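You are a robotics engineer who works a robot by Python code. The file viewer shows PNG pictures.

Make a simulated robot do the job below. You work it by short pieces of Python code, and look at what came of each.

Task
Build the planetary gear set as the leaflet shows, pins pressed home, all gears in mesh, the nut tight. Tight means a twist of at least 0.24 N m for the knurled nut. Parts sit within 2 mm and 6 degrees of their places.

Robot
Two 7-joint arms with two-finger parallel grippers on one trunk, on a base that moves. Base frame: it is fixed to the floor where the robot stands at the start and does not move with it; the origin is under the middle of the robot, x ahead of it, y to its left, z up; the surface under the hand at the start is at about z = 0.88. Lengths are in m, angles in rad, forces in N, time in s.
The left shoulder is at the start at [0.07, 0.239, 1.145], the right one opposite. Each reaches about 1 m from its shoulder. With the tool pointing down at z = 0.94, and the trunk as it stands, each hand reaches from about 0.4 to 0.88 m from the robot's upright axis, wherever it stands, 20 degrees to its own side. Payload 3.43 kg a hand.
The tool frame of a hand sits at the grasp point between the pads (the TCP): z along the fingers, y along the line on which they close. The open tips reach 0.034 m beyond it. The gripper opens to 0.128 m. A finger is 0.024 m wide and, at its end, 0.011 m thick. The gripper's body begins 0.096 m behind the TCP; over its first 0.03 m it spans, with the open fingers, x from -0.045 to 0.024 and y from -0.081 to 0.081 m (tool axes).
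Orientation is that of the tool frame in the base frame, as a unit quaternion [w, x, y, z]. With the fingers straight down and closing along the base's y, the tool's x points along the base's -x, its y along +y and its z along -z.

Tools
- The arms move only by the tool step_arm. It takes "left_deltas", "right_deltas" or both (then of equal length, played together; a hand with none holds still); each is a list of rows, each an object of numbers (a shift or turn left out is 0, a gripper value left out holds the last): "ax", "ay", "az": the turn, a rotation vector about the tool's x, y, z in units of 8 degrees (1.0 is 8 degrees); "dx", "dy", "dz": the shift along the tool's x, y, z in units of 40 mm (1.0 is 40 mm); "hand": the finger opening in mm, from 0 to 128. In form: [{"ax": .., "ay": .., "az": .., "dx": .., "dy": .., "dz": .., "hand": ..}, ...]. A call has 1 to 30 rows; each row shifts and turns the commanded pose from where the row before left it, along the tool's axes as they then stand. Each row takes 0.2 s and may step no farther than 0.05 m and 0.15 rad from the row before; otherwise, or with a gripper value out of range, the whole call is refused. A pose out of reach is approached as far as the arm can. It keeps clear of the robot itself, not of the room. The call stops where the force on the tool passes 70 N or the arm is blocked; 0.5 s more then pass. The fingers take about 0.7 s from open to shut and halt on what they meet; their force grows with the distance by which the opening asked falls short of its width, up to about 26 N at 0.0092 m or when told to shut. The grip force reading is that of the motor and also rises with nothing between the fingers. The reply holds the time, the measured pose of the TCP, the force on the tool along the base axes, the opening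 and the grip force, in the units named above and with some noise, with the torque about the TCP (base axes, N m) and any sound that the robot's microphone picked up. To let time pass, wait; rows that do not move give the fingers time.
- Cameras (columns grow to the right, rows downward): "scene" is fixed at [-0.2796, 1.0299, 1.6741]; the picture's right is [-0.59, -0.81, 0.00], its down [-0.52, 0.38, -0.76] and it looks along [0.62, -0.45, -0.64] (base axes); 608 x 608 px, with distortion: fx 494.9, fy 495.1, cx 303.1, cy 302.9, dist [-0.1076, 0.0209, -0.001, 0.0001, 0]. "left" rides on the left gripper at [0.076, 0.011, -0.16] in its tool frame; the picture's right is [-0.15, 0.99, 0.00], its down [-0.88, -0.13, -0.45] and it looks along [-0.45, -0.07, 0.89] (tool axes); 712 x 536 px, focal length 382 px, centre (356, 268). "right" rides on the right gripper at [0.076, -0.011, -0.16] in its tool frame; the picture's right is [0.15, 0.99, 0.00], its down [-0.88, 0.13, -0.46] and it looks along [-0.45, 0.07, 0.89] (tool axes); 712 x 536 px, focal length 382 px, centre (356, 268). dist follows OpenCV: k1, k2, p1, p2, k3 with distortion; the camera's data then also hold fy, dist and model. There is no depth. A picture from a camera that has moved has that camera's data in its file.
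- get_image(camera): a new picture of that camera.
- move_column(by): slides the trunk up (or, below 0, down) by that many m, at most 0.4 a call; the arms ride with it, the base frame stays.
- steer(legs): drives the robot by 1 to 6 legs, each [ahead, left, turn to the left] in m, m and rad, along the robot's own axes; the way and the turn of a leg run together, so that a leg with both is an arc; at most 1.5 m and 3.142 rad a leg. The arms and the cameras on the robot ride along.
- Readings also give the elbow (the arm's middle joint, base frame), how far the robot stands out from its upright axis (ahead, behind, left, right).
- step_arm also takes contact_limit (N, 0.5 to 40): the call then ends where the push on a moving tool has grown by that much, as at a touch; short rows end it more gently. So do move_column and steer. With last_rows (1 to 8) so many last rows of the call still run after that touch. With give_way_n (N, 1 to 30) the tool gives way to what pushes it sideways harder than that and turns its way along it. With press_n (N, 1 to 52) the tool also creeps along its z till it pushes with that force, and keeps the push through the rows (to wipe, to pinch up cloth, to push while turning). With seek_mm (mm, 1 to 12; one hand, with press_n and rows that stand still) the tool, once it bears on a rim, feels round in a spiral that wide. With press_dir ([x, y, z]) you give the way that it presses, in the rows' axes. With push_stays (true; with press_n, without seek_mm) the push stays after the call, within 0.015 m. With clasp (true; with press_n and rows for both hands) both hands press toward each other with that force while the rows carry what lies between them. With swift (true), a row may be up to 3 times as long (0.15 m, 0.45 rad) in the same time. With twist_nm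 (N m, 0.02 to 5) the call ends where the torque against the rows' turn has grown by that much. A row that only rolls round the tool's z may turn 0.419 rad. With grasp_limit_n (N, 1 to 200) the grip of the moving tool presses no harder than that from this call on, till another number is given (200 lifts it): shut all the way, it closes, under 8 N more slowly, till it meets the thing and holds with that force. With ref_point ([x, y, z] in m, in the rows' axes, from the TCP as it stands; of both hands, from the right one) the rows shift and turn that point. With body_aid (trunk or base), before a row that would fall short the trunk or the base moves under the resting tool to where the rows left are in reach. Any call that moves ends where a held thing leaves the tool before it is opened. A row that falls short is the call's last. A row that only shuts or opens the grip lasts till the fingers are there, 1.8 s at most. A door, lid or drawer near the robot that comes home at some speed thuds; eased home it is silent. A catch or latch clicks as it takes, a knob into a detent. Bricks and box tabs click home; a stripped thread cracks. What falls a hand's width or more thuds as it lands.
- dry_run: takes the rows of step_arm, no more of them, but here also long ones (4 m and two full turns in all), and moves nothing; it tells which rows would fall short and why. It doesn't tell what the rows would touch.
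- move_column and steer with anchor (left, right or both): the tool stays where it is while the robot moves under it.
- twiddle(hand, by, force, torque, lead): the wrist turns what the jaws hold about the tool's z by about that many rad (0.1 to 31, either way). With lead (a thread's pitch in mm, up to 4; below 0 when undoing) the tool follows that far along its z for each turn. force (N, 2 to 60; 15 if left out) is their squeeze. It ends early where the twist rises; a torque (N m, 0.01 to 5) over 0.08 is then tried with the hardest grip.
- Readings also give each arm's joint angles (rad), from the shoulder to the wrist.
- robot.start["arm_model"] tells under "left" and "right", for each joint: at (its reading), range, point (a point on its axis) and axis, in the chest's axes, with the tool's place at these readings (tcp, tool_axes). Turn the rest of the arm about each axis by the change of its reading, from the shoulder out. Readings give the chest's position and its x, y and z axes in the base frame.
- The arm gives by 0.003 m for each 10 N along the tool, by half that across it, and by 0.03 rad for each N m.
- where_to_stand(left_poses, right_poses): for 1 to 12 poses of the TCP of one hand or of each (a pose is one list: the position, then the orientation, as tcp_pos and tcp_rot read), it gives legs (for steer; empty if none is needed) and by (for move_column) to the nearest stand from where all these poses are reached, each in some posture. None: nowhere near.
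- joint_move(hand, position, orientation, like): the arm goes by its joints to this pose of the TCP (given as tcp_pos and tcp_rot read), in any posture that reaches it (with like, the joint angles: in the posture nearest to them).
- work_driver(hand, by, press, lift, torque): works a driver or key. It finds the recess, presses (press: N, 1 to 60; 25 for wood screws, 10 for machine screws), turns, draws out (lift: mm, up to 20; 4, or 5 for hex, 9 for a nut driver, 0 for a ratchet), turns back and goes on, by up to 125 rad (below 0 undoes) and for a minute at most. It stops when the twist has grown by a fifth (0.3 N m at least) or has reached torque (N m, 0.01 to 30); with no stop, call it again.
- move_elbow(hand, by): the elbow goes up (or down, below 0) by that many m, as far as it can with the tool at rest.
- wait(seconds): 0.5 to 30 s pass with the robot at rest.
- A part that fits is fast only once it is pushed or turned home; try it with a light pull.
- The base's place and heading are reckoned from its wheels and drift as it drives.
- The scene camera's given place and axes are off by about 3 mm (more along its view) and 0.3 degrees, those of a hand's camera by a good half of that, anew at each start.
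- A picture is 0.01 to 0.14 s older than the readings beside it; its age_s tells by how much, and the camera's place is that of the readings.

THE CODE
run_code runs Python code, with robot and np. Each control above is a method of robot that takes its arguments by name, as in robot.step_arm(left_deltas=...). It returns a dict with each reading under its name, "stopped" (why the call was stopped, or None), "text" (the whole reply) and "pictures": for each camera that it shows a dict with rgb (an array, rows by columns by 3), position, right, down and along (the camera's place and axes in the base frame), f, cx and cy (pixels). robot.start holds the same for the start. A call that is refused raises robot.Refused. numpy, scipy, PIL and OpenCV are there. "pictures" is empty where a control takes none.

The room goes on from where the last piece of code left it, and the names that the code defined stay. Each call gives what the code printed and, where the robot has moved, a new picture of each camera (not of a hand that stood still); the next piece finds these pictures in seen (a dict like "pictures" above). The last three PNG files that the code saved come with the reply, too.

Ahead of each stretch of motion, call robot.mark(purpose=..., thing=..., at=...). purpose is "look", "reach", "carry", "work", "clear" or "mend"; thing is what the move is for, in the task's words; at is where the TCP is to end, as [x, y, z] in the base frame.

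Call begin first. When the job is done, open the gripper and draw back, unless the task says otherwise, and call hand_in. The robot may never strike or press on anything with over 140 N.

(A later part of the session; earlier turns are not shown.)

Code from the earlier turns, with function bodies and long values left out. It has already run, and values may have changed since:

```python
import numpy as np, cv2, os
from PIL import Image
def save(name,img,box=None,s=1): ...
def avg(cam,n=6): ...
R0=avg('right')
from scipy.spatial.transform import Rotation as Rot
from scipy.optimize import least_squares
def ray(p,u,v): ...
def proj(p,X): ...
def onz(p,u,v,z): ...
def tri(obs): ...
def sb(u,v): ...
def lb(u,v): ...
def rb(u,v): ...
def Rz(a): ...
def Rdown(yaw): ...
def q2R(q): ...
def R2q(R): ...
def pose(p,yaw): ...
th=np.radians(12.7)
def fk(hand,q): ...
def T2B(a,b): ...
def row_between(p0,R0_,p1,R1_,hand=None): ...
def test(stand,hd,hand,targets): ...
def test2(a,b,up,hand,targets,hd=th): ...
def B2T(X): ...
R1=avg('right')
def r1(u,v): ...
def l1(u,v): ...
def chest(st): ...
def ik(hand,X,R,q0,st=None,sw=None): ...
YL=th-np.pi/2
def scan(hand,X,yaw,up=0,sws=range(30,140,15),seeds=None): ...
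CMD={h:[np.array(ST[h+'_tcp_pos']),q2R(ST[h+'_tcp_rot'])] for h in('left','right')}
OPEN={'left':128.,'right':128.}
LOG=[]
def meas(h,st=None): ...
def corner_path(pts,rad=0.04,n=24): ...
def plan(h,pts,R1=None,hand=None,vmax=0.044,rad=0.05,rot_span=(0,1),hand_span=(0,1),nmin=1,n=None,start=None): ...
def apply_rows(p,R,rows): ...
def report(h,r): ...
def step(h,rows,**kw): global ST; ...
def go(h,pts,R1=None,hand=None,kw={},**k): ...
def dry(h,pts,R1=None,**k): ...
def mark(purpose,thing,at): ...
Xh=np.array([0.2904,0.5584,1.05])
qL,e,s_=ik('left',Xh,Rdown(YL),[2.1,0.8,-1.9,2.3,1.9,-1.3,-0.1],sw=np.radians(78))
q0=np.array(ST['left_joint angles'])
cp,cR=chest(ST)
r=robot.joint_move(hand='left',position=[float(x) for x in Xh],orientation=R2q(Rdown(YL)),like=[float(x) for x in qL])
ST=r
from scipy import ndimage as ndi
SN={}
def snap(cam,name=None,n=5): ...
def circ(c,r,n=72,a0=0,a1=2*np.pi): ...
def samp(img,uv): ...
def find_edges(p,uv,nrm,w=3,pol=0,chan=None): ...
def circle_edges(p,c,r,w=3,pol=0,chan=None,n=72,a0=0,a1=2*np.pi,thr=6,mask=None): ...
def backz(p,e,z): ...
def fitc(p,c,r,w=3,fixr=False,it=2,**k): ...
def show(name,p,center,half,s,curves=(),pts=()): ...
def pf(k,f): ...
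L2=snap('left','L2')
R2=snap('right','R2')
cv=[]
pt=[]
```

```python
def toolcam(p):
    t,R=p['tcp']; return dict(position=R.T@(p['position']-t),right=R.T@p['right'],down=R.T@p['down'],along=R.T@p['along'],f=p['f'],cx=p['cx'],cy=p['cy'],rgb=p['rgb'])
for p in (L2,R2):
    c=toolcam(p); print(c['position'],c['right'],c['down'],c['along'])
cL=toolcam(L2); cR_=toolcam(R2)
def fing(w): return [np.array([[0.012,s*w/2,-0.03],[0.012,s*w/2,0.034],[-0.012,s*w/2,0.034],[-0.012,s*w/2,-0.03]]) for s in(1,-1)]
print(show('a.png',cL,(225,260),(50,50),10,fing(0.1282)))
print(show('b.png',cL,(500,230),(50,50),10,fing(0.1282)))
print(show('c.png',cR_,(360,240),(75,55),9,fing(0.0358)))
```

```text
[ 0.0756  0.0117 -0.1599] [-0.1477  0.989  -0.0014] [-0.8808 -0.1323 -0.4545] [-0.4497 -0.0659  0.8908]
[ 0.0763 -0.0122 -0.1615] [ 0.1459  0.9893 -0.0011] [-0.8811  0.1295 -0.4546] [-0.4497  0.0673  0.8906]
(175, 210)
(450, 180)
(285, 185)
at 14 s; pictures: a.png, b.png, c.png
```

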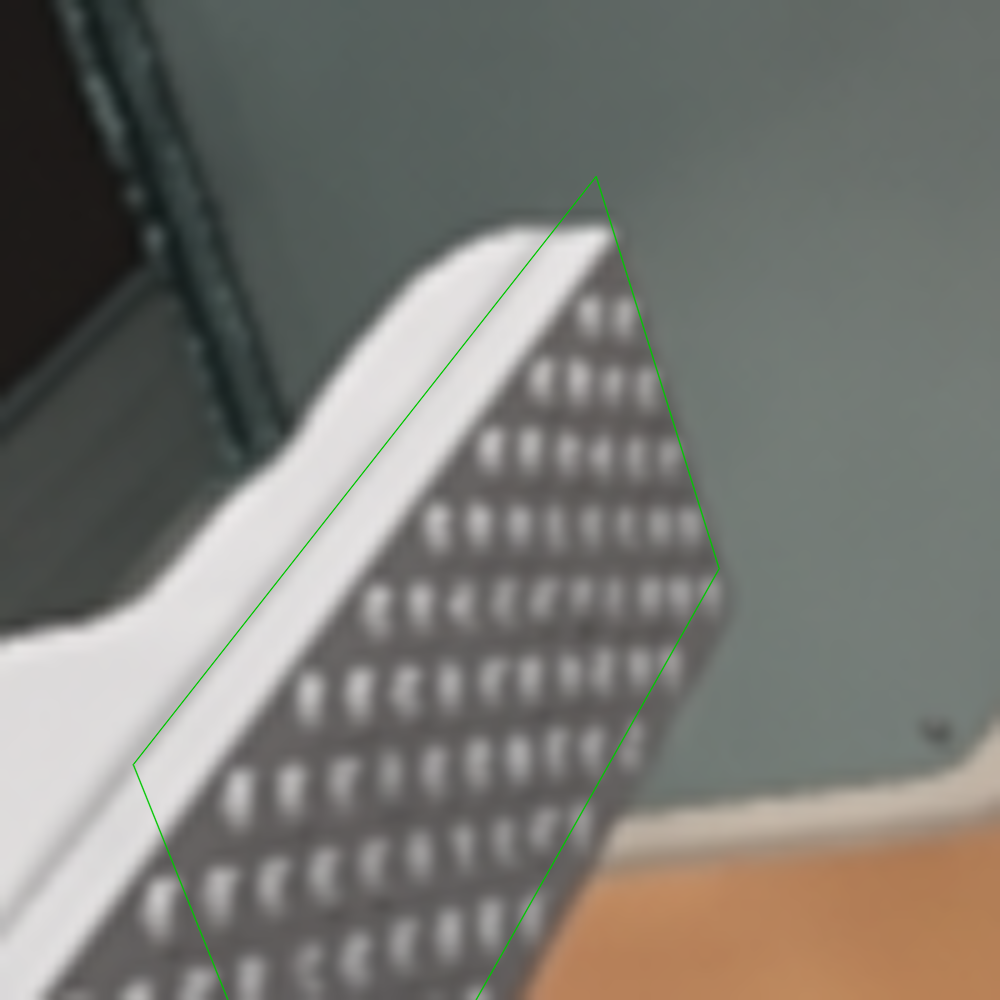

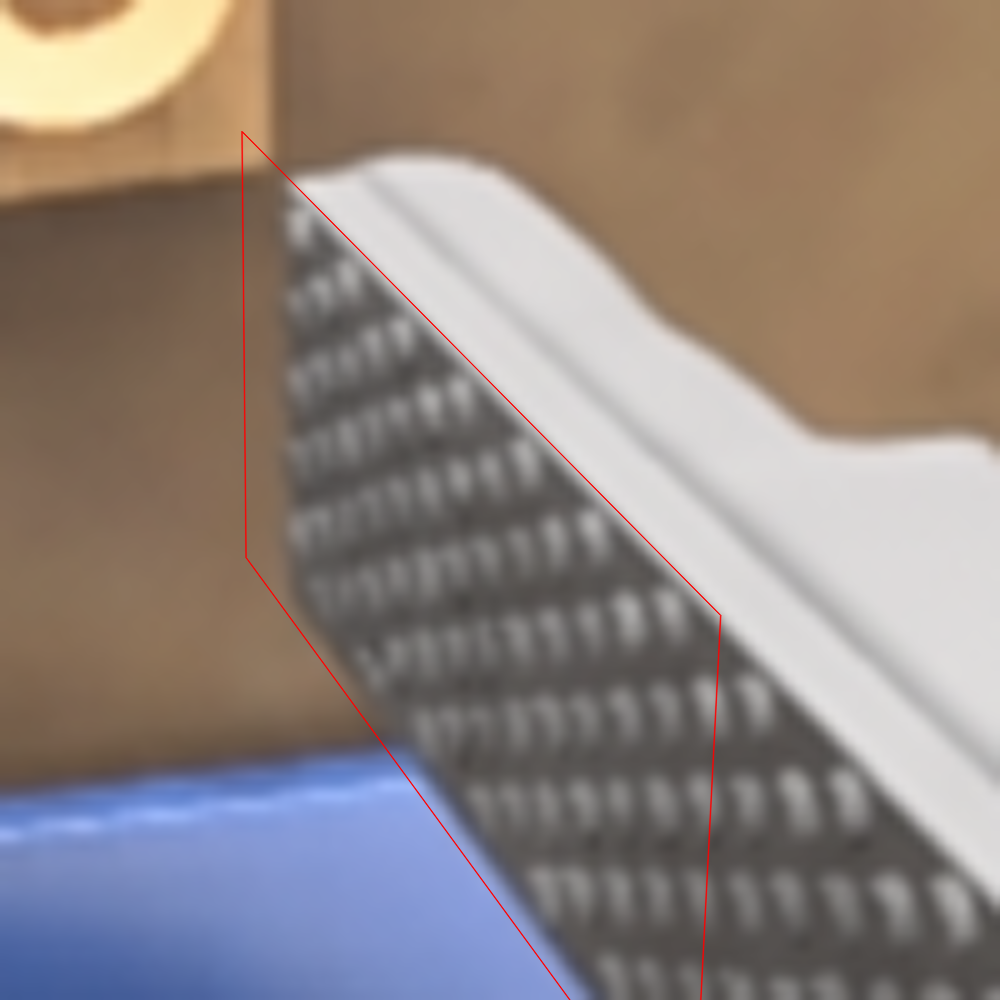

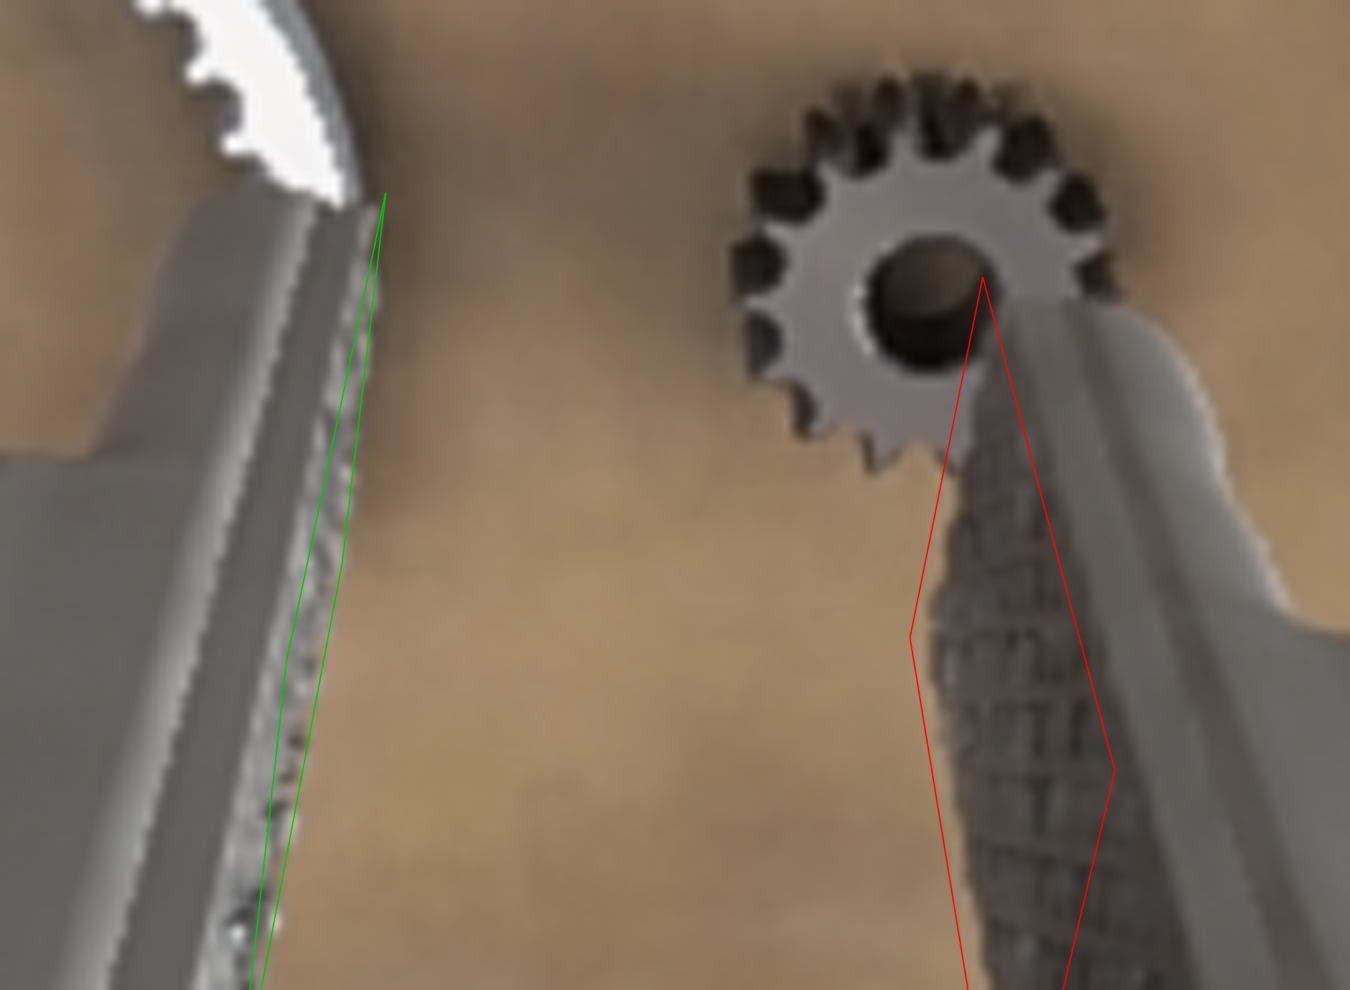

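```python
def orth(M):
    U,_,Vt=np.linalg.svd(M); return U@Vt
def camR(p): return orth(np.stack([p['right'],p['down'],p['along']],1))
MOUNT={}
for h,s in(('left',1),('right',-1)):
    MOUNT[h]=dict(t=np.array([0.0761,0.0114*s,-0.1604]),R=orth(np.array([[-0.1465*s,0.9892,-0.001],[-0.881,-0.1307*s,-0.4546],[-0.4497,-0.0666*s,0.8907]]).T))
def mkcam(t,R,p): return dict(position=t,right=R[:,0],down=R[:,1],along=R[:,2],f=p['f'],cx=p['cx'],cy=p['cy'],rgb=p['rgb'])
# fingertip corners seen (u,v) -> mount correction
fo={'left':(0.1282,[(-1,1,236.2,233.0),(-1,-1,247.6,270.5),(1,1,478.3,197.7),(1,-1,479.2,239.0)]),
    'right':(0.1279,[(-1,1,237.5,195.8),(-1,-1,237.5,235.0),(1,1,480.7,230.3),(1,-1,468.7,266.5)])}
for h,(w,ob) in fo.items():
    c=mkcam(MOUNT[h]['t'],MOUNT[h]['R'],L2)
    print(h,[np.round(np.array([u,v])-proj(c,[0.0118*sx,sy*(w/2+0.0008),0.034])[0],1) for sy,sx,u,v in ob])
save('a.png',R0['rgb'],(200,170,300,270),10); save('b.png',R0['rgb'],(440,200,540,300),10)
```

```text
left [array([2.2, 5.1]), array([1.6, 4.2]), array([2.5, 4.2]), array([3.2, 3.8])]
right [array([1.4, 2.3]), array([ 1.6, -0.3]), array([3.3, 2.5]), array([3.3, 0.3])]
at 14 s; pictures: a.png, b.png
```

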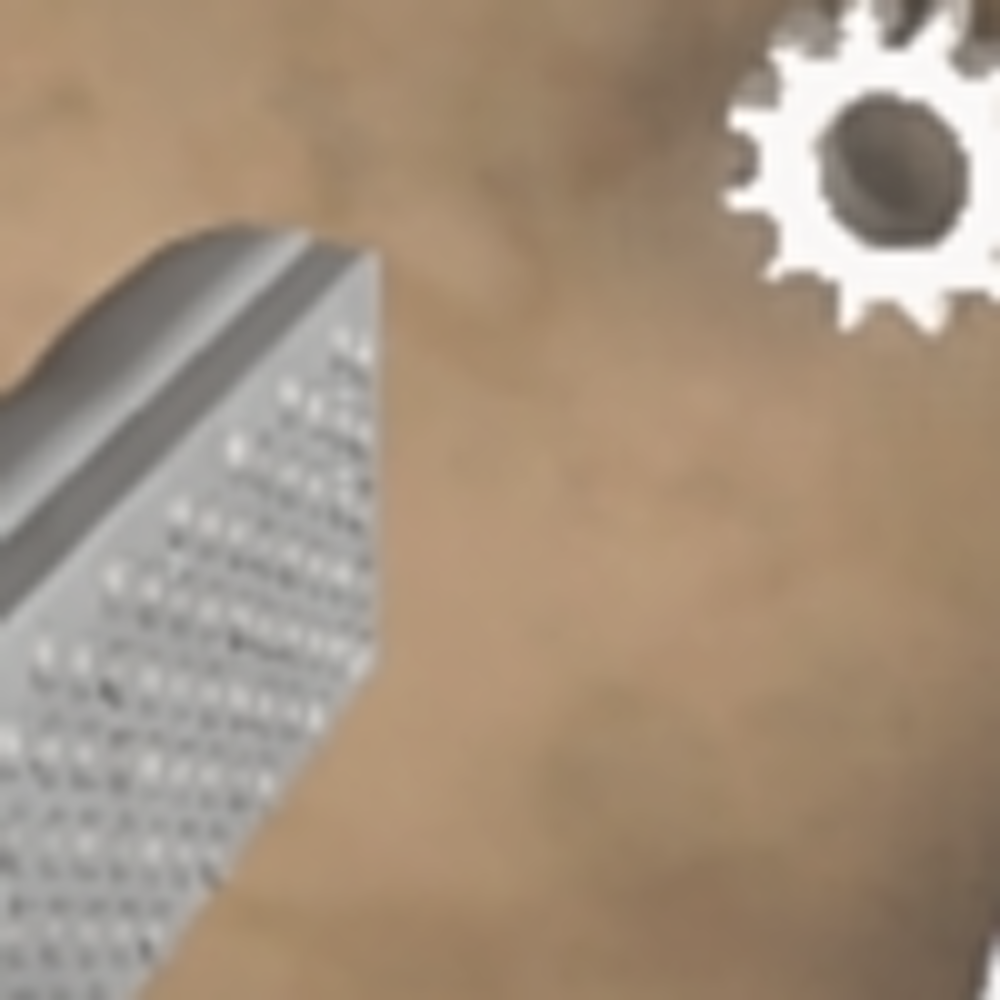

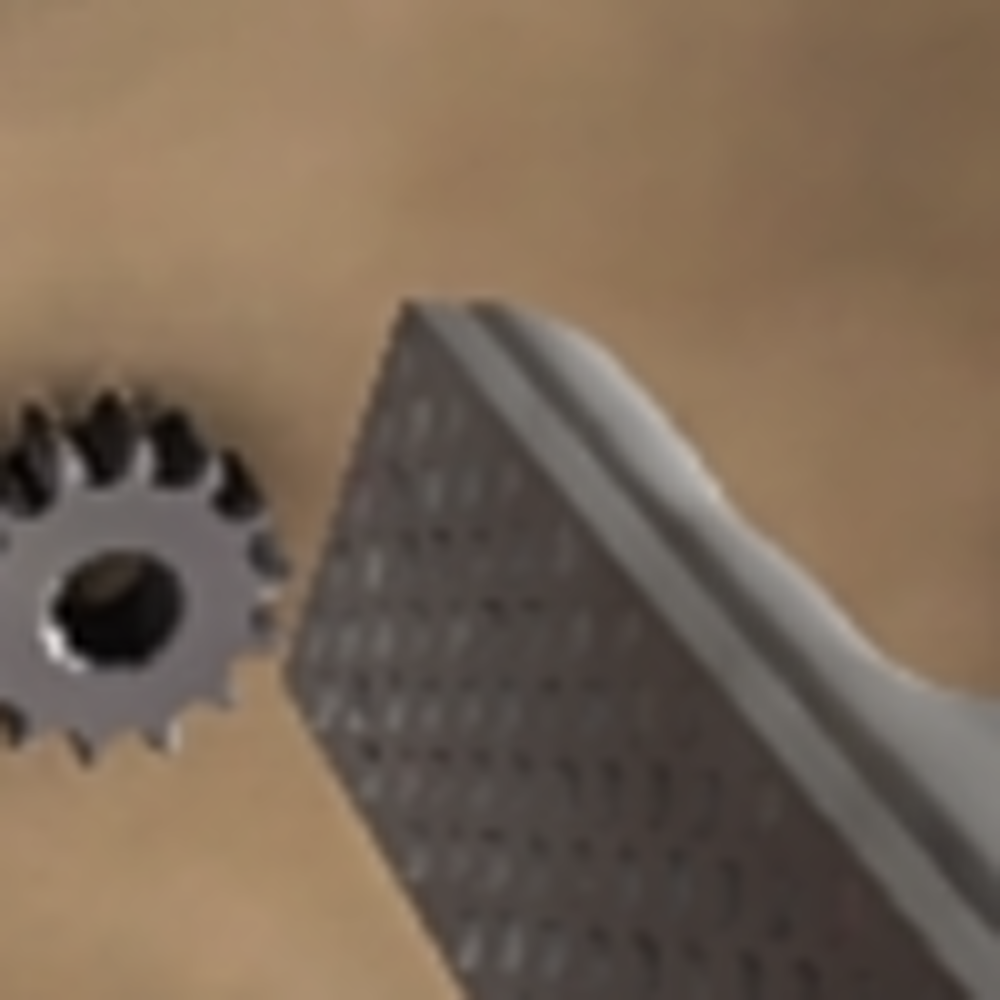

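```python
OFF={'left':(2.4,4.3),'right':(1.9,1.2)}
for h in OFF:
    MOUNT[h]['dc']=-np.array([OFF[h][0],OFF[h][1],0])*0.206/382.1   # in camera axes
    MOUNT[h]['dR']=np.eye(3)
def toolpose(p):
    """tool pose: mean of the TCP reading and of the pose implied by the picture's own camera data"""
    M=MOUNT[p['hand']]; Rt=camR(p)@M['R'].T; tt=p['position']-Rt@M['t']
    t2,R2_=p['tcp']; return (tt+t2)/2, orth(Rt+R2_)
def cam_at(p,t,R):
    M=MOUNT[p['hand']]; c=mkcam(t+R@(M['t']+M['R']@M['dc']),R@M['R']@M['dR'],p); c['t']=np.array(t); c['R']=R; c['hand']=p['hand']; c['cmd']=p['cmd']; return c
def cor(p): return cam_at(p,*toolpose(p))
def tcam(p): return cam_at(p,np.zeros(3),np.eye(3))
c=cor(L2); print(c['t'],CMD['left'][0],np.degrees(Rot.from_matrix(c['R']@CMD['left'][1].T).as_rotvec()))
for k,(u,v,z,r_) in {'pin1':(354,190,0.926,0.005),'pin2':(345,126,0.926,0.005),'pin3':(334,51,0.926,0.005),'w1i':(457,175,0.896,0.006),'w2i':(457,106,0.896,0.006),'hl':(449,337,0.9333,0.006)}.items():
    f=fitc(c,onz(c,u,v,z),r_); pf(k,f)
c=cor(R2)
for k,cc in {'hn':[0.3531,0.387],'hl':[0.3827,0.4331],'hf':[0.4291,0.4033],'hr':[0.3995,0.3572]}.items():
    pf(k,fitc(c,cc+[0.9333],0.006,w=4,pol=1))
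def drypts(h,targets):
    p,R=CMD[h]; rows=[]
    for X,yaw in targets:
        Rr=Rdown(yaw); rows.append(row_between(p,R,X,Rr)); p,R=np.array(X),Rr
    print(robot.dry_run(**{h+'_deltas':rows})['text'])
drypts('left',[([0.29,0.557,0.942],YL),([0.29,0.557,1.0],YL),([0.40,0.357,1.0],YL),([0.40,0.357,0.975],YL),([0.26,0.69,1.0],YL),([0.26,0.69,0.94],YL),([0.353,0.387,0.98],YL),([0.339,0.717,0.92],YL),([0.408,0.817,0.92],YL),([0.241,0.86,0.92],YL),([0.39,0.4,1.0],YL),([0.191,0.906,0.92],YL),([0.39,0.4,1.0],YL),([0.545,0.944,0.92],YL),([0.39,0.4,1.0],YL)])
```

```text
[0.2903 0.558  1.0492] [0.2904 0.5584 1.05  ] [-0.1203  0.3683  0.0179]
pin1 c=[287.04 557.31 926.  ] d=9.78 n=54 rms=0.10
pin2 c=[277.29 602.9  926.  ] d=11.09 n=58 rms=0.22
pin3 c=[267.34 647.45 926.  ] d=10.87 n=72 rms=0.16
w1i c=[370.01 568.1  896.  ] d=12.53 n=69 rms=0.14
w2i c=[359.65 619.39 896.  ] d=12.49 n=72 rms=0.16
hl c=[380.07 434.21 933.3 ] d=12.06 n=61 rms=0.19
hn c=[352.62 384.81 933.3 ] d=12.69 n=72 rms=0.17
hl c=[382.17 431.14 933.3 ] d=12.54 n=70 rms=0.18
hf c=[428.44 401.61 933.3 ] d=12.44 n=67 rms=0.20
hr c=[398.81 355.11 933.3 ] d=12.56 n=64 rms=0.15
Traceback (most recent call last):
  File "code19", line 25, in <module>
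    drypts('left',[([0.29,0.557,0.942],YL),([0.29,0.557,1.0],YL),([0.40,0.357,1.0],YL),([0.40,0.357,0.975],YL),([0.26,0.69,1.0],YL),([0.26,0.69,0.94],YL),([0.353,0.387,0.98],YL),([0.339,0.717,0.92],YL),([0.408,0.817,0.92],YL),([0.241,0.86,0.92],YL),([0.39,0.4,1.0],YL),([0.191,0.906,0.92],YL),([0.39,0.4,1.0],YL),([0.545,0.944,0.92],YL),([0.39,0.4,1.0],YL)])
    ~~~~~~^^^^^^^^^^^^^^^^^^^^^^^^^^^^^^^^^^^^^^^^^^^^^^^^^^^^^^^^^^^^^^^^^^^^^^^^^^^^^^^^^^^^^^^^^^^^^^^^^^^^^^^^^^^^^^^^^^^^^^^^^^^^^^^^^^^^^^^^^^^^^^^^^^^^^^^^^^^^^^^^^^^^^^^^^^^^^^^^^^^^^^^^^^^^^^^^^^^^^^^^^^^^^^^^^^^^^^^^^^^^^^^^^^^^^^^^^^^^^^^^^^^^^^^^^^^^^^^^^^^^^^^^^^^^^^^^^^^^^^^^^^^^^^^^^^^^^^^^^^^^^^^^^^^^^^^^^^^^^^^^^^^^^^^^^^^^^^^^^^^^^^^^^^^^
  File "code19", line 24, in drypts
    print(robot.dry_run(**{h+'_deltas':rows})['text'])
          ~~~~~~~~~~~~~^^^^^^^^^^^^^^^^^^^^^^
Refused: row 15 goes too far
at 14 s; pictures: scene
```

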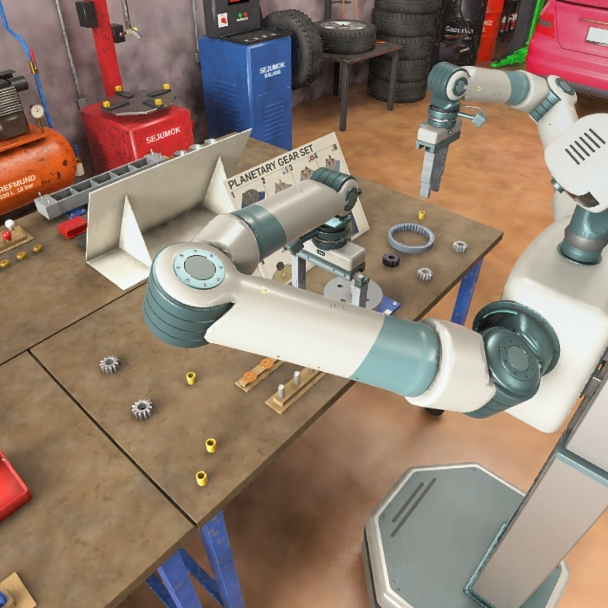

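```python
drypts('left',[([0.29,0.557,0.942],YL),([0.29,0.557,1.0],YL),([0.40,0.357,1.0],YL),([0.40,0.357,0.975],YL),([0.26,0.69,1.0],YL),([0.26,0.69,0.94],YL),([0.353,0.387,0.98],YL),([0.339,0.717,0.92],YL),([0.408,0.817,0.92],YL),([0.241,0.86,0.92],YL),([0.39,0.4,1.0],YL),([0.191,0.906,0.92],YL),([0.39,0.4,1.0],YL)])
drypts('left',[([0.39,0.4,1.0],YL),([0.545,0.944,0.92],YL),([0.39,0.4,1.0],YL),([0.392,0.933,0.92],YL),([0.39,0.4,1.0],YL)])
X=np.array([0.2872,0.5582,0.943])
mark('reach','pin',X)
go('left',[[X[0],X[1],0.985],X],hand=24,hand_span=(0,0.6),vmax=0.02,n=9)
L3=snap('left','L3')
show('a.png',L3,(356,200),(120,110),5)
```

```text
every row is in reach
every row is in reach
t=15.7 left stopped=None pos=[0.2865 0.5593 0.9441] err_mm=[-0.7  1.1  1.1] rot_err_deg=[0.16 0.02 0.21] F=[-0.7, 0.8, 0.1] T=[0.02, 0.04, 0.02] open=0.0247 grip=0.0
   | left joints allow a turn about the tool's z of: [2.967, -2.967]
at 16 s; pictures: scene, left, a.png
```

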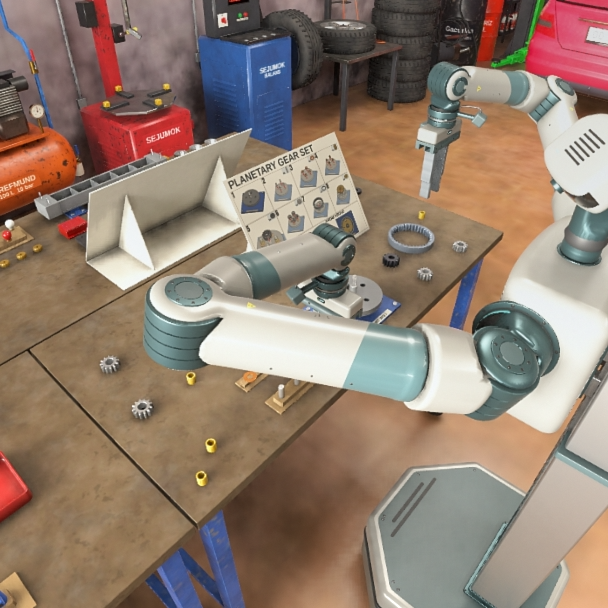

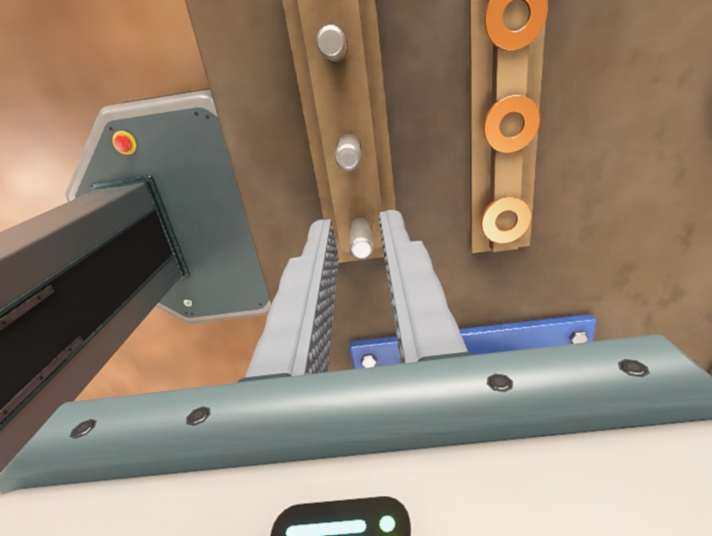

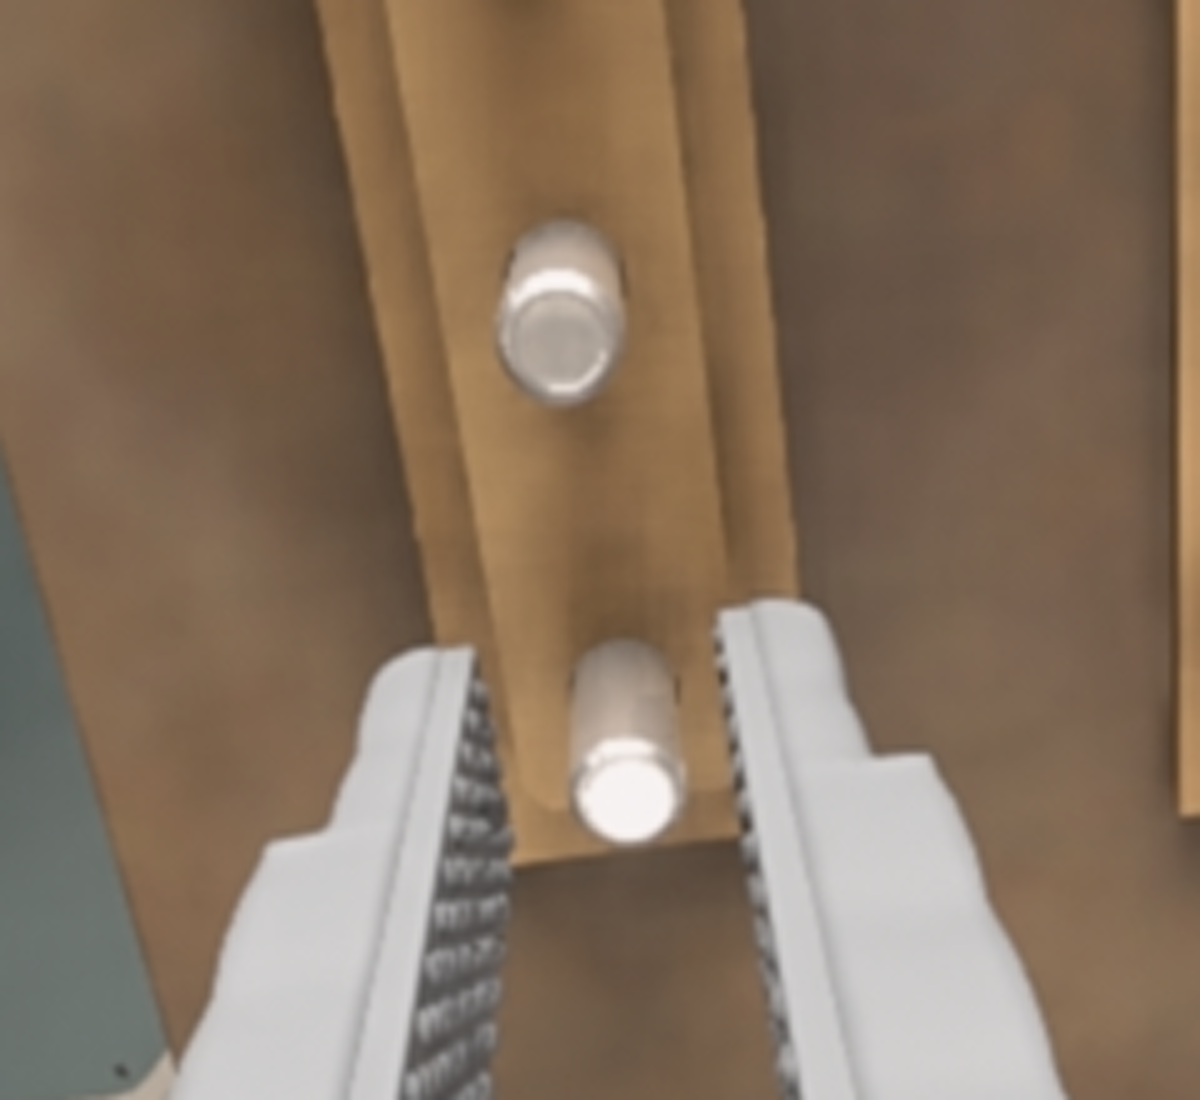

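```python
c=cor(L3); print(c['t'],CMD['left'][0],np.degrees(Rot.from_matrix(c['R']@CMD['left'][1].T).as_rotvec()))
cv=[]
for k,(u,v,z,r_,pol) in {'pin1':(361.3,248.6,0.926,0.0048,-1),'pin2':(347.3,157.5,0.926,0.0045,0),'pin3':(330,42,0.926,0.0045,0),'w1i':(507,220,0.896,0.006,0),'w2i':(512,124,0.896,0.006,0),'w1':(507,220,0.896,0.014,0),'w2':(512,124,0.896,0.014,0)}.items():
    f=fitc(c,onz(c,u,v,z),r_,w=2,pol=pol); pf(k,f); cv.append(circ(f['c'],f['r']))
    if k=='pin1': print('in tool',c['R'].T@(f['c']-c['t'])*1e3); P1=f['c']
cv+= [circ([P1[0],P1[1],0.899],0.006),circ([P1[0],P1[1],0.923],0.006)]
show('a.png',c,(356,200),(50,70),9,cv)
```

```text
[0.2862 0.5593 0.9438] [0.2872 0.5582 0.943 ] [0.0944 0.0872 0.2284]
pin1 c=[287.73 558.69 926.  ] d=9.55 n=56 rms=0.14
in tool [-0.9854  1.3216 17.7705]
pin2 c=[277.66 603.46 926.  ] d=9.45 n=61 rms=0.18
pin3 c=[267.84 648.04 926.  ] d=9.32 n=60 rms=0.18
w1i c=[370.42 569.92 896.  ] d=12.60 n=72 rms=0.08
w2i c=[359.96 621.08 896.  ] d=12.51 n=72 rms=0.11
w1 c=[370.36 569.92 896.  ] d=27.50 n=68 rms=0.14
w2 c=[359.95 621.16 896.  ] d=27.73 n=69 rms=0.13
at 16 s; pictures: a.png
```

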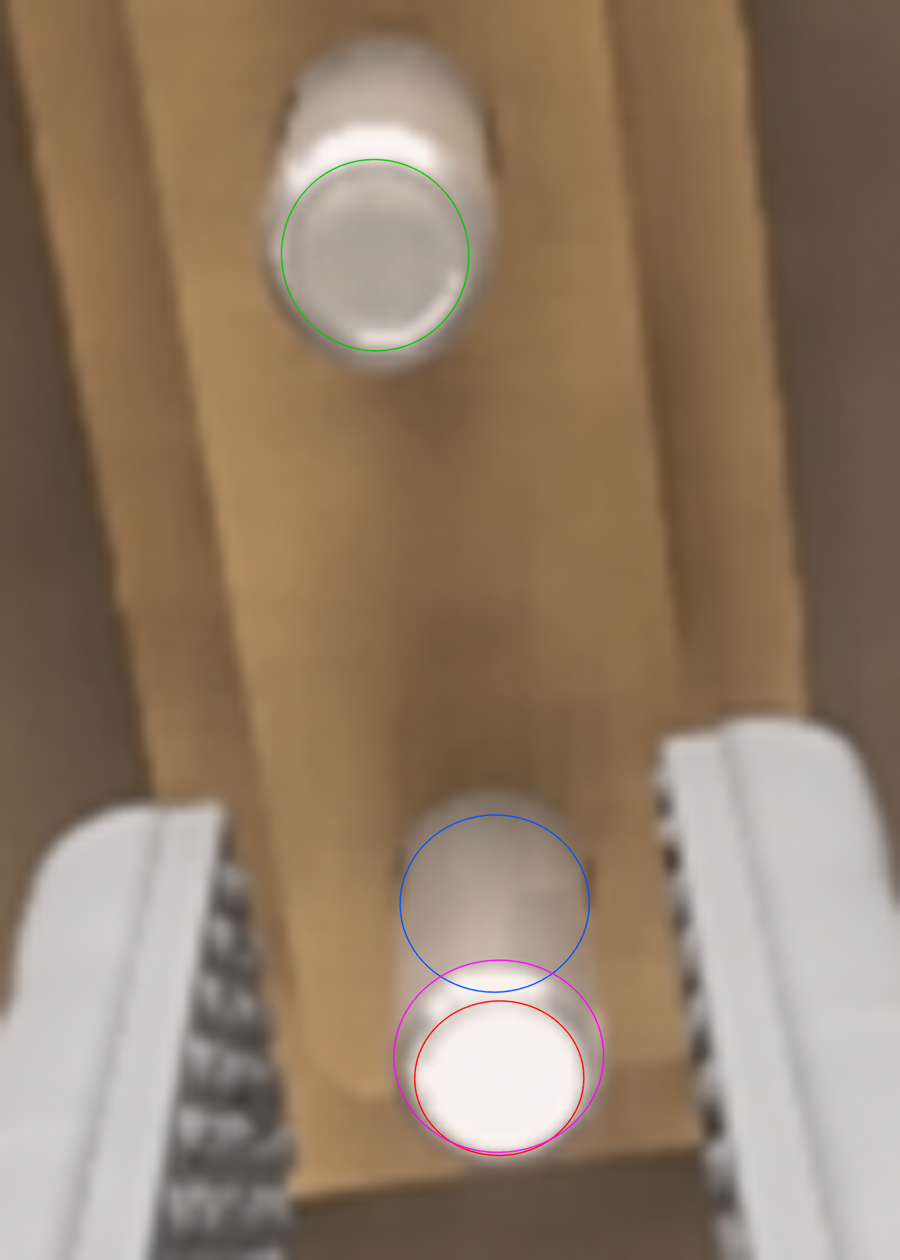

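```python
def shift(h,d,**k):
    p,R=CMD[h]; return row_between(p,R,p+np.array(d),R,k.get('hand'))
mark('reach','pin',CMD['left'][0])
r=step('left',[dict(dx=-0.5/40,dy=0.9/40,dz=1/40,hand=17),dict(hand=0)])
L4=snap('left','L4')
HOLE={'hr':np.array([0.3968,0.3582]),'hn':np.array([0.3506,0.3879]),'hf':np.array([0.4264,0.4047]),'hl':np.array([0.3801,0.4342])}
p=CMD['left'][0]; X=np.r_[HOLE['hr'],1.003]
if 0.008<r['left_opening']<0.014:
    mark('carry','pin',X)
    go('left',[p+[0,0,0.03]],vmax=0.012,n=4) if False else None
    go('left',[[p[0],p[1],0.975],[p[0]+0.005,p[1]-0.01,1.058],[X[0],X[1],1.058],X],rad=0.04,n=15)
    L5=snap('left','L5'); R5=snap('right','R5')
    show('a.png',L5,(356,170),(160,150),4); show('b.png',R5,(600,215),(100,100),6)
```

```text
t=16.4 left stopped=None pos=[0.2883 0.5582 0.9442] err_mm=[0.11 0.29 2.2 ] rot_err_deg=[0.3  0.2  0.21] F=[-1.2, 0.9, 4.4] T=[0.06, 0.05, -0.01] open=0.0106 grip=26.3
   | left joints allow a turn about the tool's z of: [2.967, -2.967]
t=20.6 left stopped=None pos=[0.3966 0.3576 1.0051] err_mm=[-0.2 -0.6  2.1] rot_err_deg=[0.3  0.2  0.21] F=[1.0, -0.5, -0.2] T=[0.0, 0.01, -0.03] open=0.0106 grip=26.0
   | left joints allow a turn about the tool's z of: [3.142, -3.665]
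at 21 s; pictures: scene, left, a.png, b.png
```

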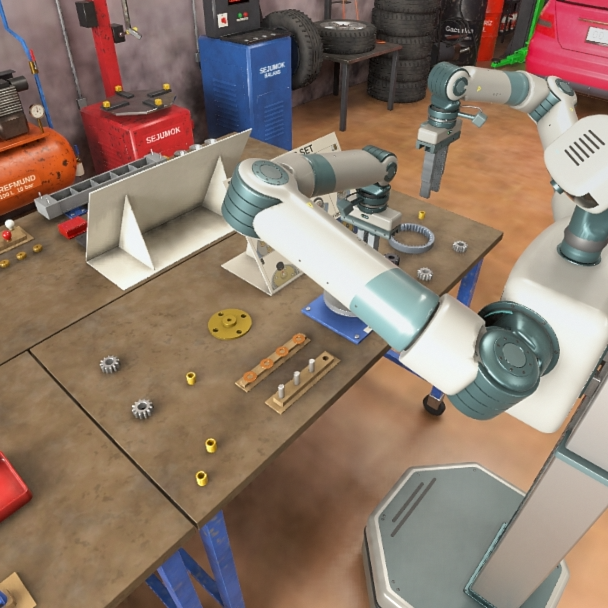

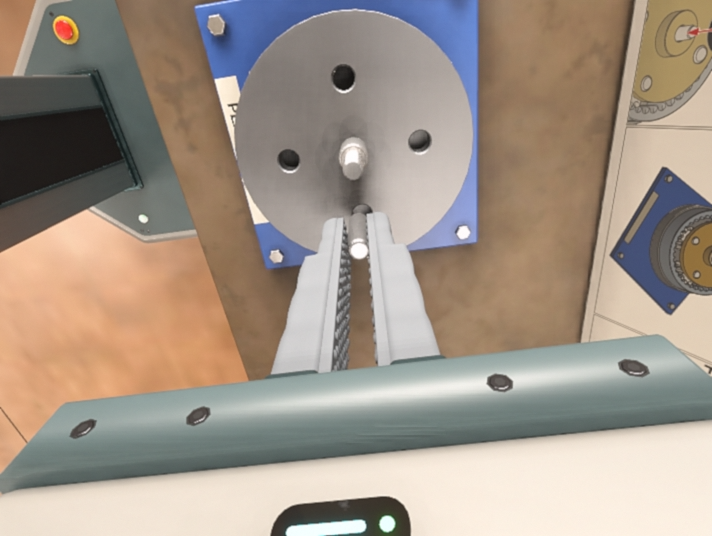

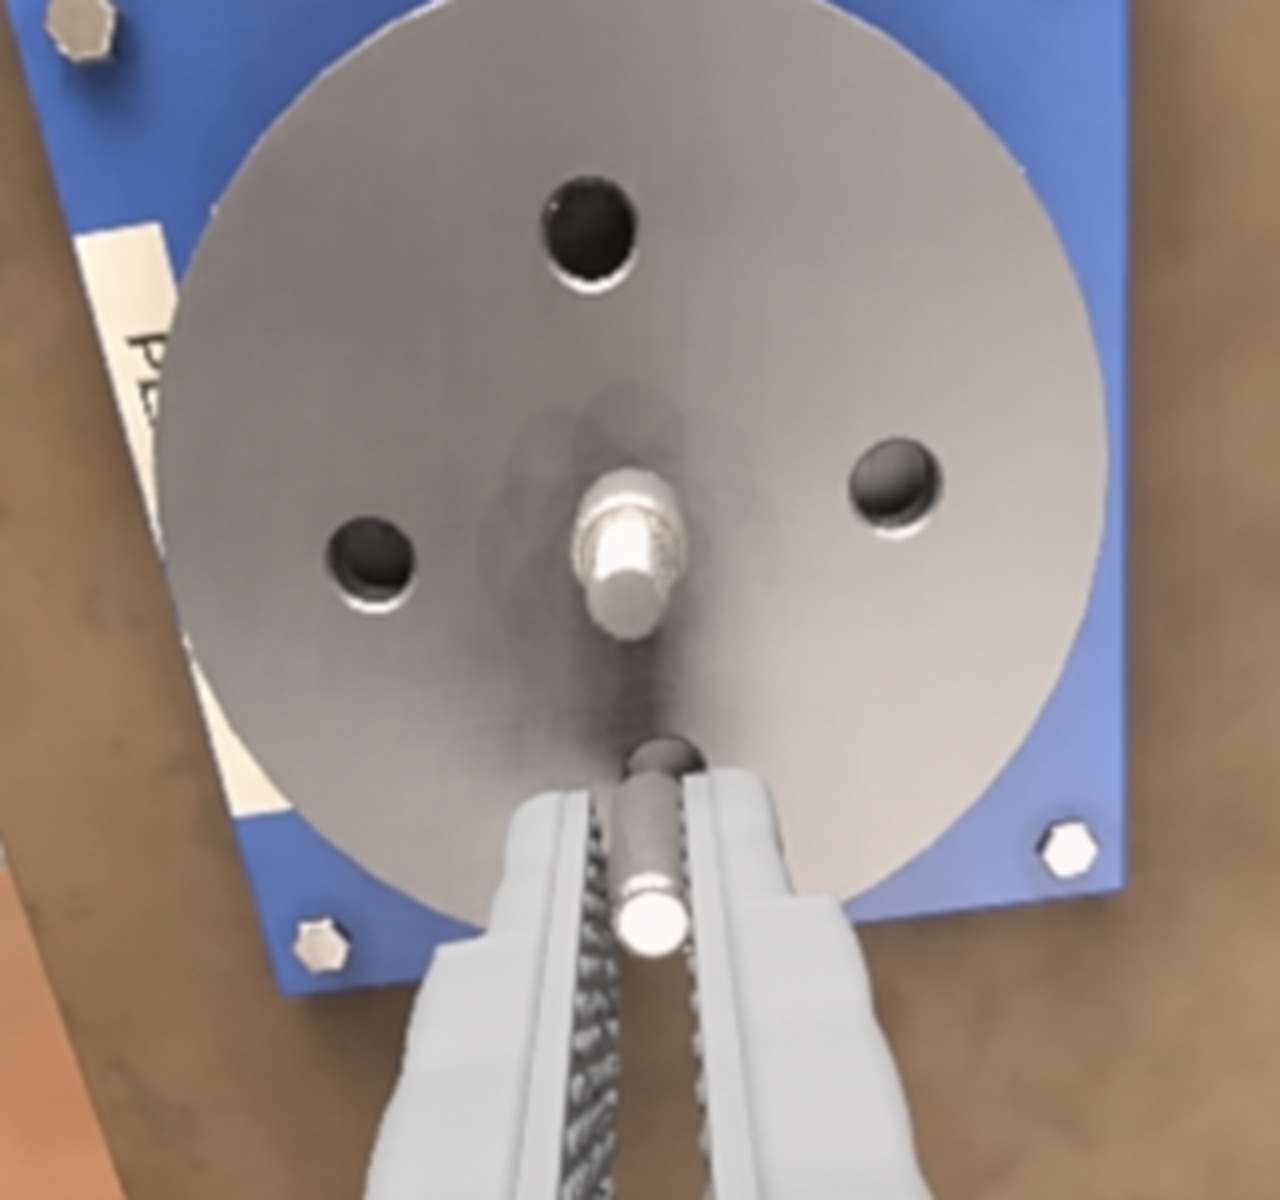

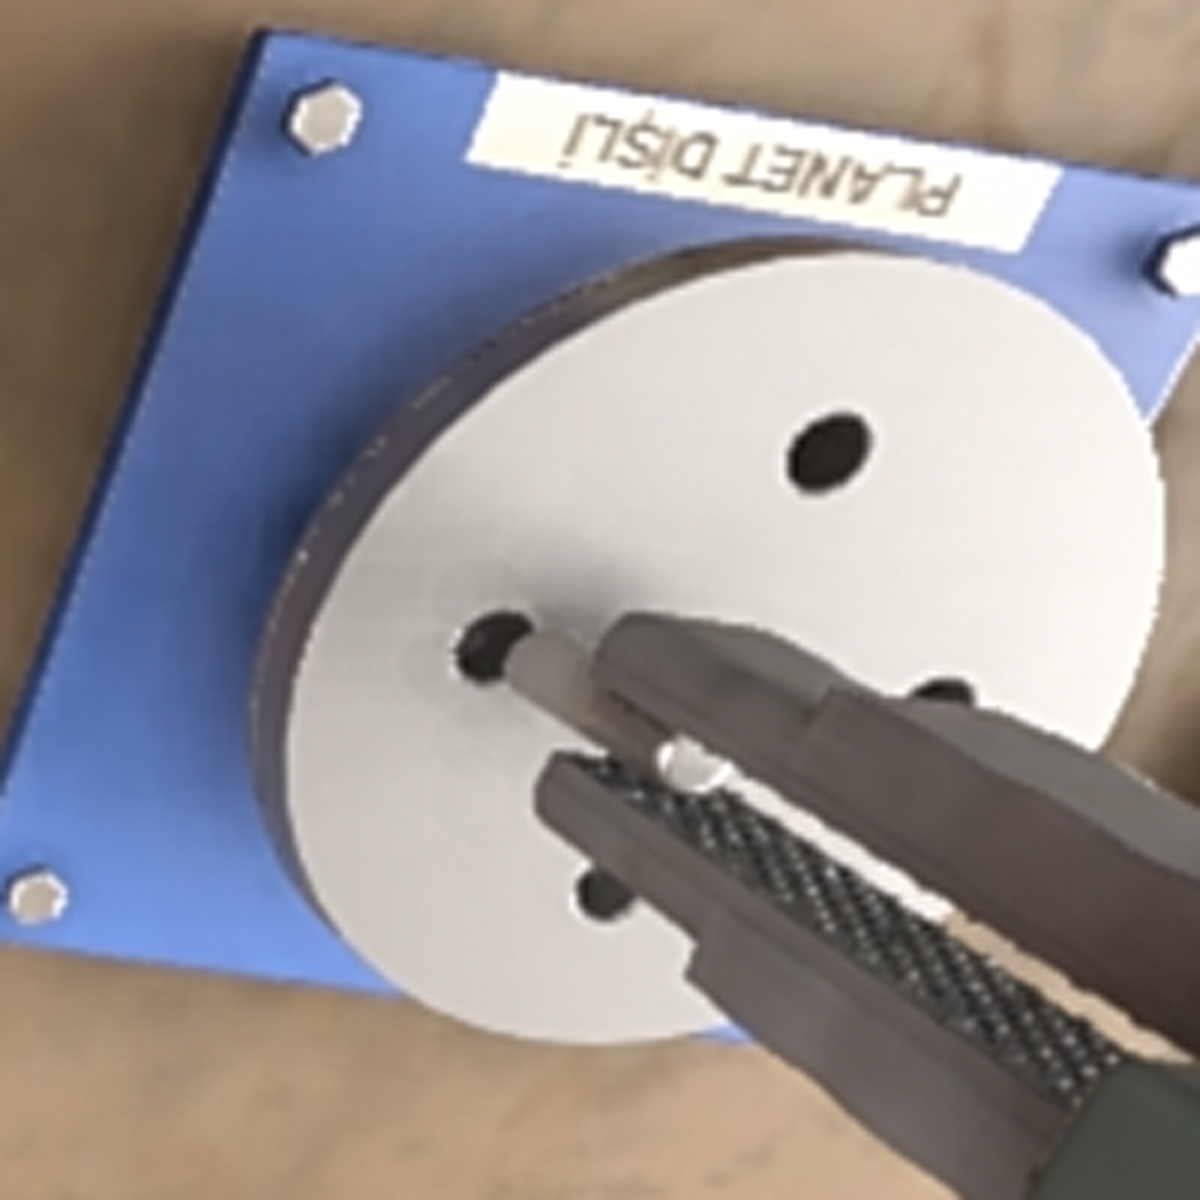

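```python
ZD=0.9333
AB=dict(c=np.array([0.3885,0.3962,ZD]),yaw=np.radians(12.5))   # first guess of the carrier in the base frame
HA={'hf':np.array([0.039,0,0]),'hl':np.array([0,0.039,0]),'hn':np.array([-0.039,0,0]),'hr':np.array([0,-0.039,0])}
def xform_cam(c,R,t):
    """camera c expressed in a frame whose pose in c's frame is (R,t)"""
    o=dict(c); o['position']=R.T@(c['position']-t)
    for k in('right','down','along'): o[k]=R.T@c[k]
    if 't' in c: o['t']=R.T@(c['t']-t); o['R']=R.T@c['R']
    return o
def fmask(p,margin=3):
    """mask of finger and gripper body in a hand picture"""
    h=p['hand']; w=p.get('open',OPEN[h]*1e-3); tc=tcam(p); m=np.zeros(p['rgb'].shape[:2],np.uint8)
    for s in(1,-1):
        for (z0,z1,tk) in((0.034,0.0,0.012),(0.003,-0.09,0.021)):
            P_=np.array([[x,s*(w/2+y),z] for x in(-0.0125,0.0125) for y in(0,tk) for z in(z0,z1)])
            cv2.fillConvexPoly(m,cv2.convexHull(np.round(proj(tc,P_)).astype(np.int32)),1)
    s=1 if h=='left' else -1
    vv,uu=np.mgrid[:m.shape[0],:m.shape[1]]
    m[vv>(365-0.115*(uu-356)*s if h=='left' else 362+0.115*(uu-356))]=1
    return cv2.dilate(m,np.ones((2*margin+1,2*margin+1),np.uint8))
def mfun(m): return lambda e: m[np.clip(e[:,1].round().astype(int),0,m.shape[0]-1),np.clip(e[:,0].round().astype(int),0,m.shape[1]-1)]==0
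def pnp(p,feats,guess=None,tilt=0.15,ws=(7,3,2),extra_mask=None,yaw_sd=0.5,verbose=True):
    """feats: list of dict(c,r,pol/chan,wt,a0,a1,free_r). returns camera in the carrier frame"""
    c0=cor(p); g=guess or AB; m=fmask(p)
    if extra_mask is not None: m=m|extra_mask
    mk=mfun(m); x=np.zeros(6+len(feats))
    def cam(x): return xform_cam(c0,Rot.from_rotvec([x[3],x[4],0]).as_matrix()@Rz(g['yaw']+x[5]),g['c']+x[:3])
    for w in ws:
        c=cam(x)
        E=[circle_edges(c,f['c'],f['r']+x[6+i],w=min(w,f.get('w',9)),pol=f.get('pol',0),chan=f.get('chan'),n=f.get('n',48),a0=f.get('a0',0),a1=f.get('a1',2*np.pi),mask=mk,thr=f.get('thr',6)) for i,f in enumerate(feats)]
        def res(x,split=False):
            c=cam(x); out=[]
            for i,(f,e) in enumerate(zip(feats,E)):
                if len(e)==0: out.append(np.zeros(0)); continue
                X=backz(c,e,f['c'][2]); out.append((np.linalg.norm(X[:,:2]-np.array(f['c'])[:2],axis=1)-f['r']-x[6+i])*1e3)
            if split: return out
            pr=[x[3]/np.radians(tilt),x[4]/np.radians(tilt),x[5]/np.radians(yaw_sd),x[2]/0.003]+[x[6+i]/f.get('rs',0.0003) for i,f in enumerate(feats)]
            s=0.2 if w<4 else 0.6
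            rr=[np.sign(o)*np.sqrt(np.log1p((o/s)**2))*0.5*f.get('wt',1) for o,f in zip(out,feats)]
            return np.r_[np.concatenate(rr),pr]
        x=least_squares(res,x,x_scale=1e-3).x
    c=cam(x); c['E']=E; c['x']=x; c['A']=dict(c=g['c']+x[:3],yaw=g['yaw']+x[5])
    if verbose:
        print('carrier at',np.round(c['A']['c']*1e3,2),'yaw',round(np.degrees(c['A']['yaw']),2),'tilt',np.round(np.degrees(x[3:5]),2),'| tool in A',np.round(c['t']*1e3,2))
        print('  ',[(len(o),round(float(np.median(np.abs(o))),2),round(2e3*(f['r']+x[6+i]),2)) for i,(o,f) in enumerate(zip(res(x,True),feats)) if len(o)])
    return c
DISC=dict(c=[0,0,0],r=0.06995,rs=1e-6,n=160)
def holefe(k): return dict(c=HA[k],r=0.0065,wt=0.5,rs=0.001,w=4)
L5['open']=0.0106; R5['open']=0.036; R2['open']=0.036
cL=pnp(L5,[DISC]+[holefe(k) for k in('hf','hl','hn')])
cR2=pnp(R2,[DISC]+[dict(holefe(k),pol=1,r=0.0062) for k in HA],guess=dict(c=np.array([0.3905,0.3932,ZD]),yaw=np.radians(12.5)))
show('a.png',cL,(356,140),(135,135),4.5,[circ([0,0,0],0.07)]+[circ(HA[k],0.0068) for k in HA]+[circ([0,0,0.048],0.004),circ([0,0,0.022],0.007)])
show('b.png',cL,(358,228),(30,40),14,[circ(HA['hr'],0.0068)])
print(cR2['position'],cL['position'])
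```

```text
carrier at [390.05 394.89 930.94] yaw 12.37 tilt [-0.09  0.01] | tool in A [ -2.29 -38.61  73.18]
   [(124, 0.1, np.float64(139.9)), (48, 0.19, np.float64(13.18)), (47, 0.15, np.float64(12.34)), (48, 0.13, np.float64(12.61))]
carrier at [390.88 394.94 930.99] yaw 12.4 tilt [ 0.18 -0.07] | tool in A [ -20.97 -267.87  199.65]
   [(159, 0.14, np.float64(139.9)), (48, 0.22, np.float64(12.4)), (48, 0.15, np.float64(12.6)), (48, 0.13, np.float64(12.69)), (48, 0.15, np.float64(12.63))]
[-0.0975 -0.2805  0.3597] [0.0078 0.039  0.2329]
at 21 s; pictures: a.png, b.png
```

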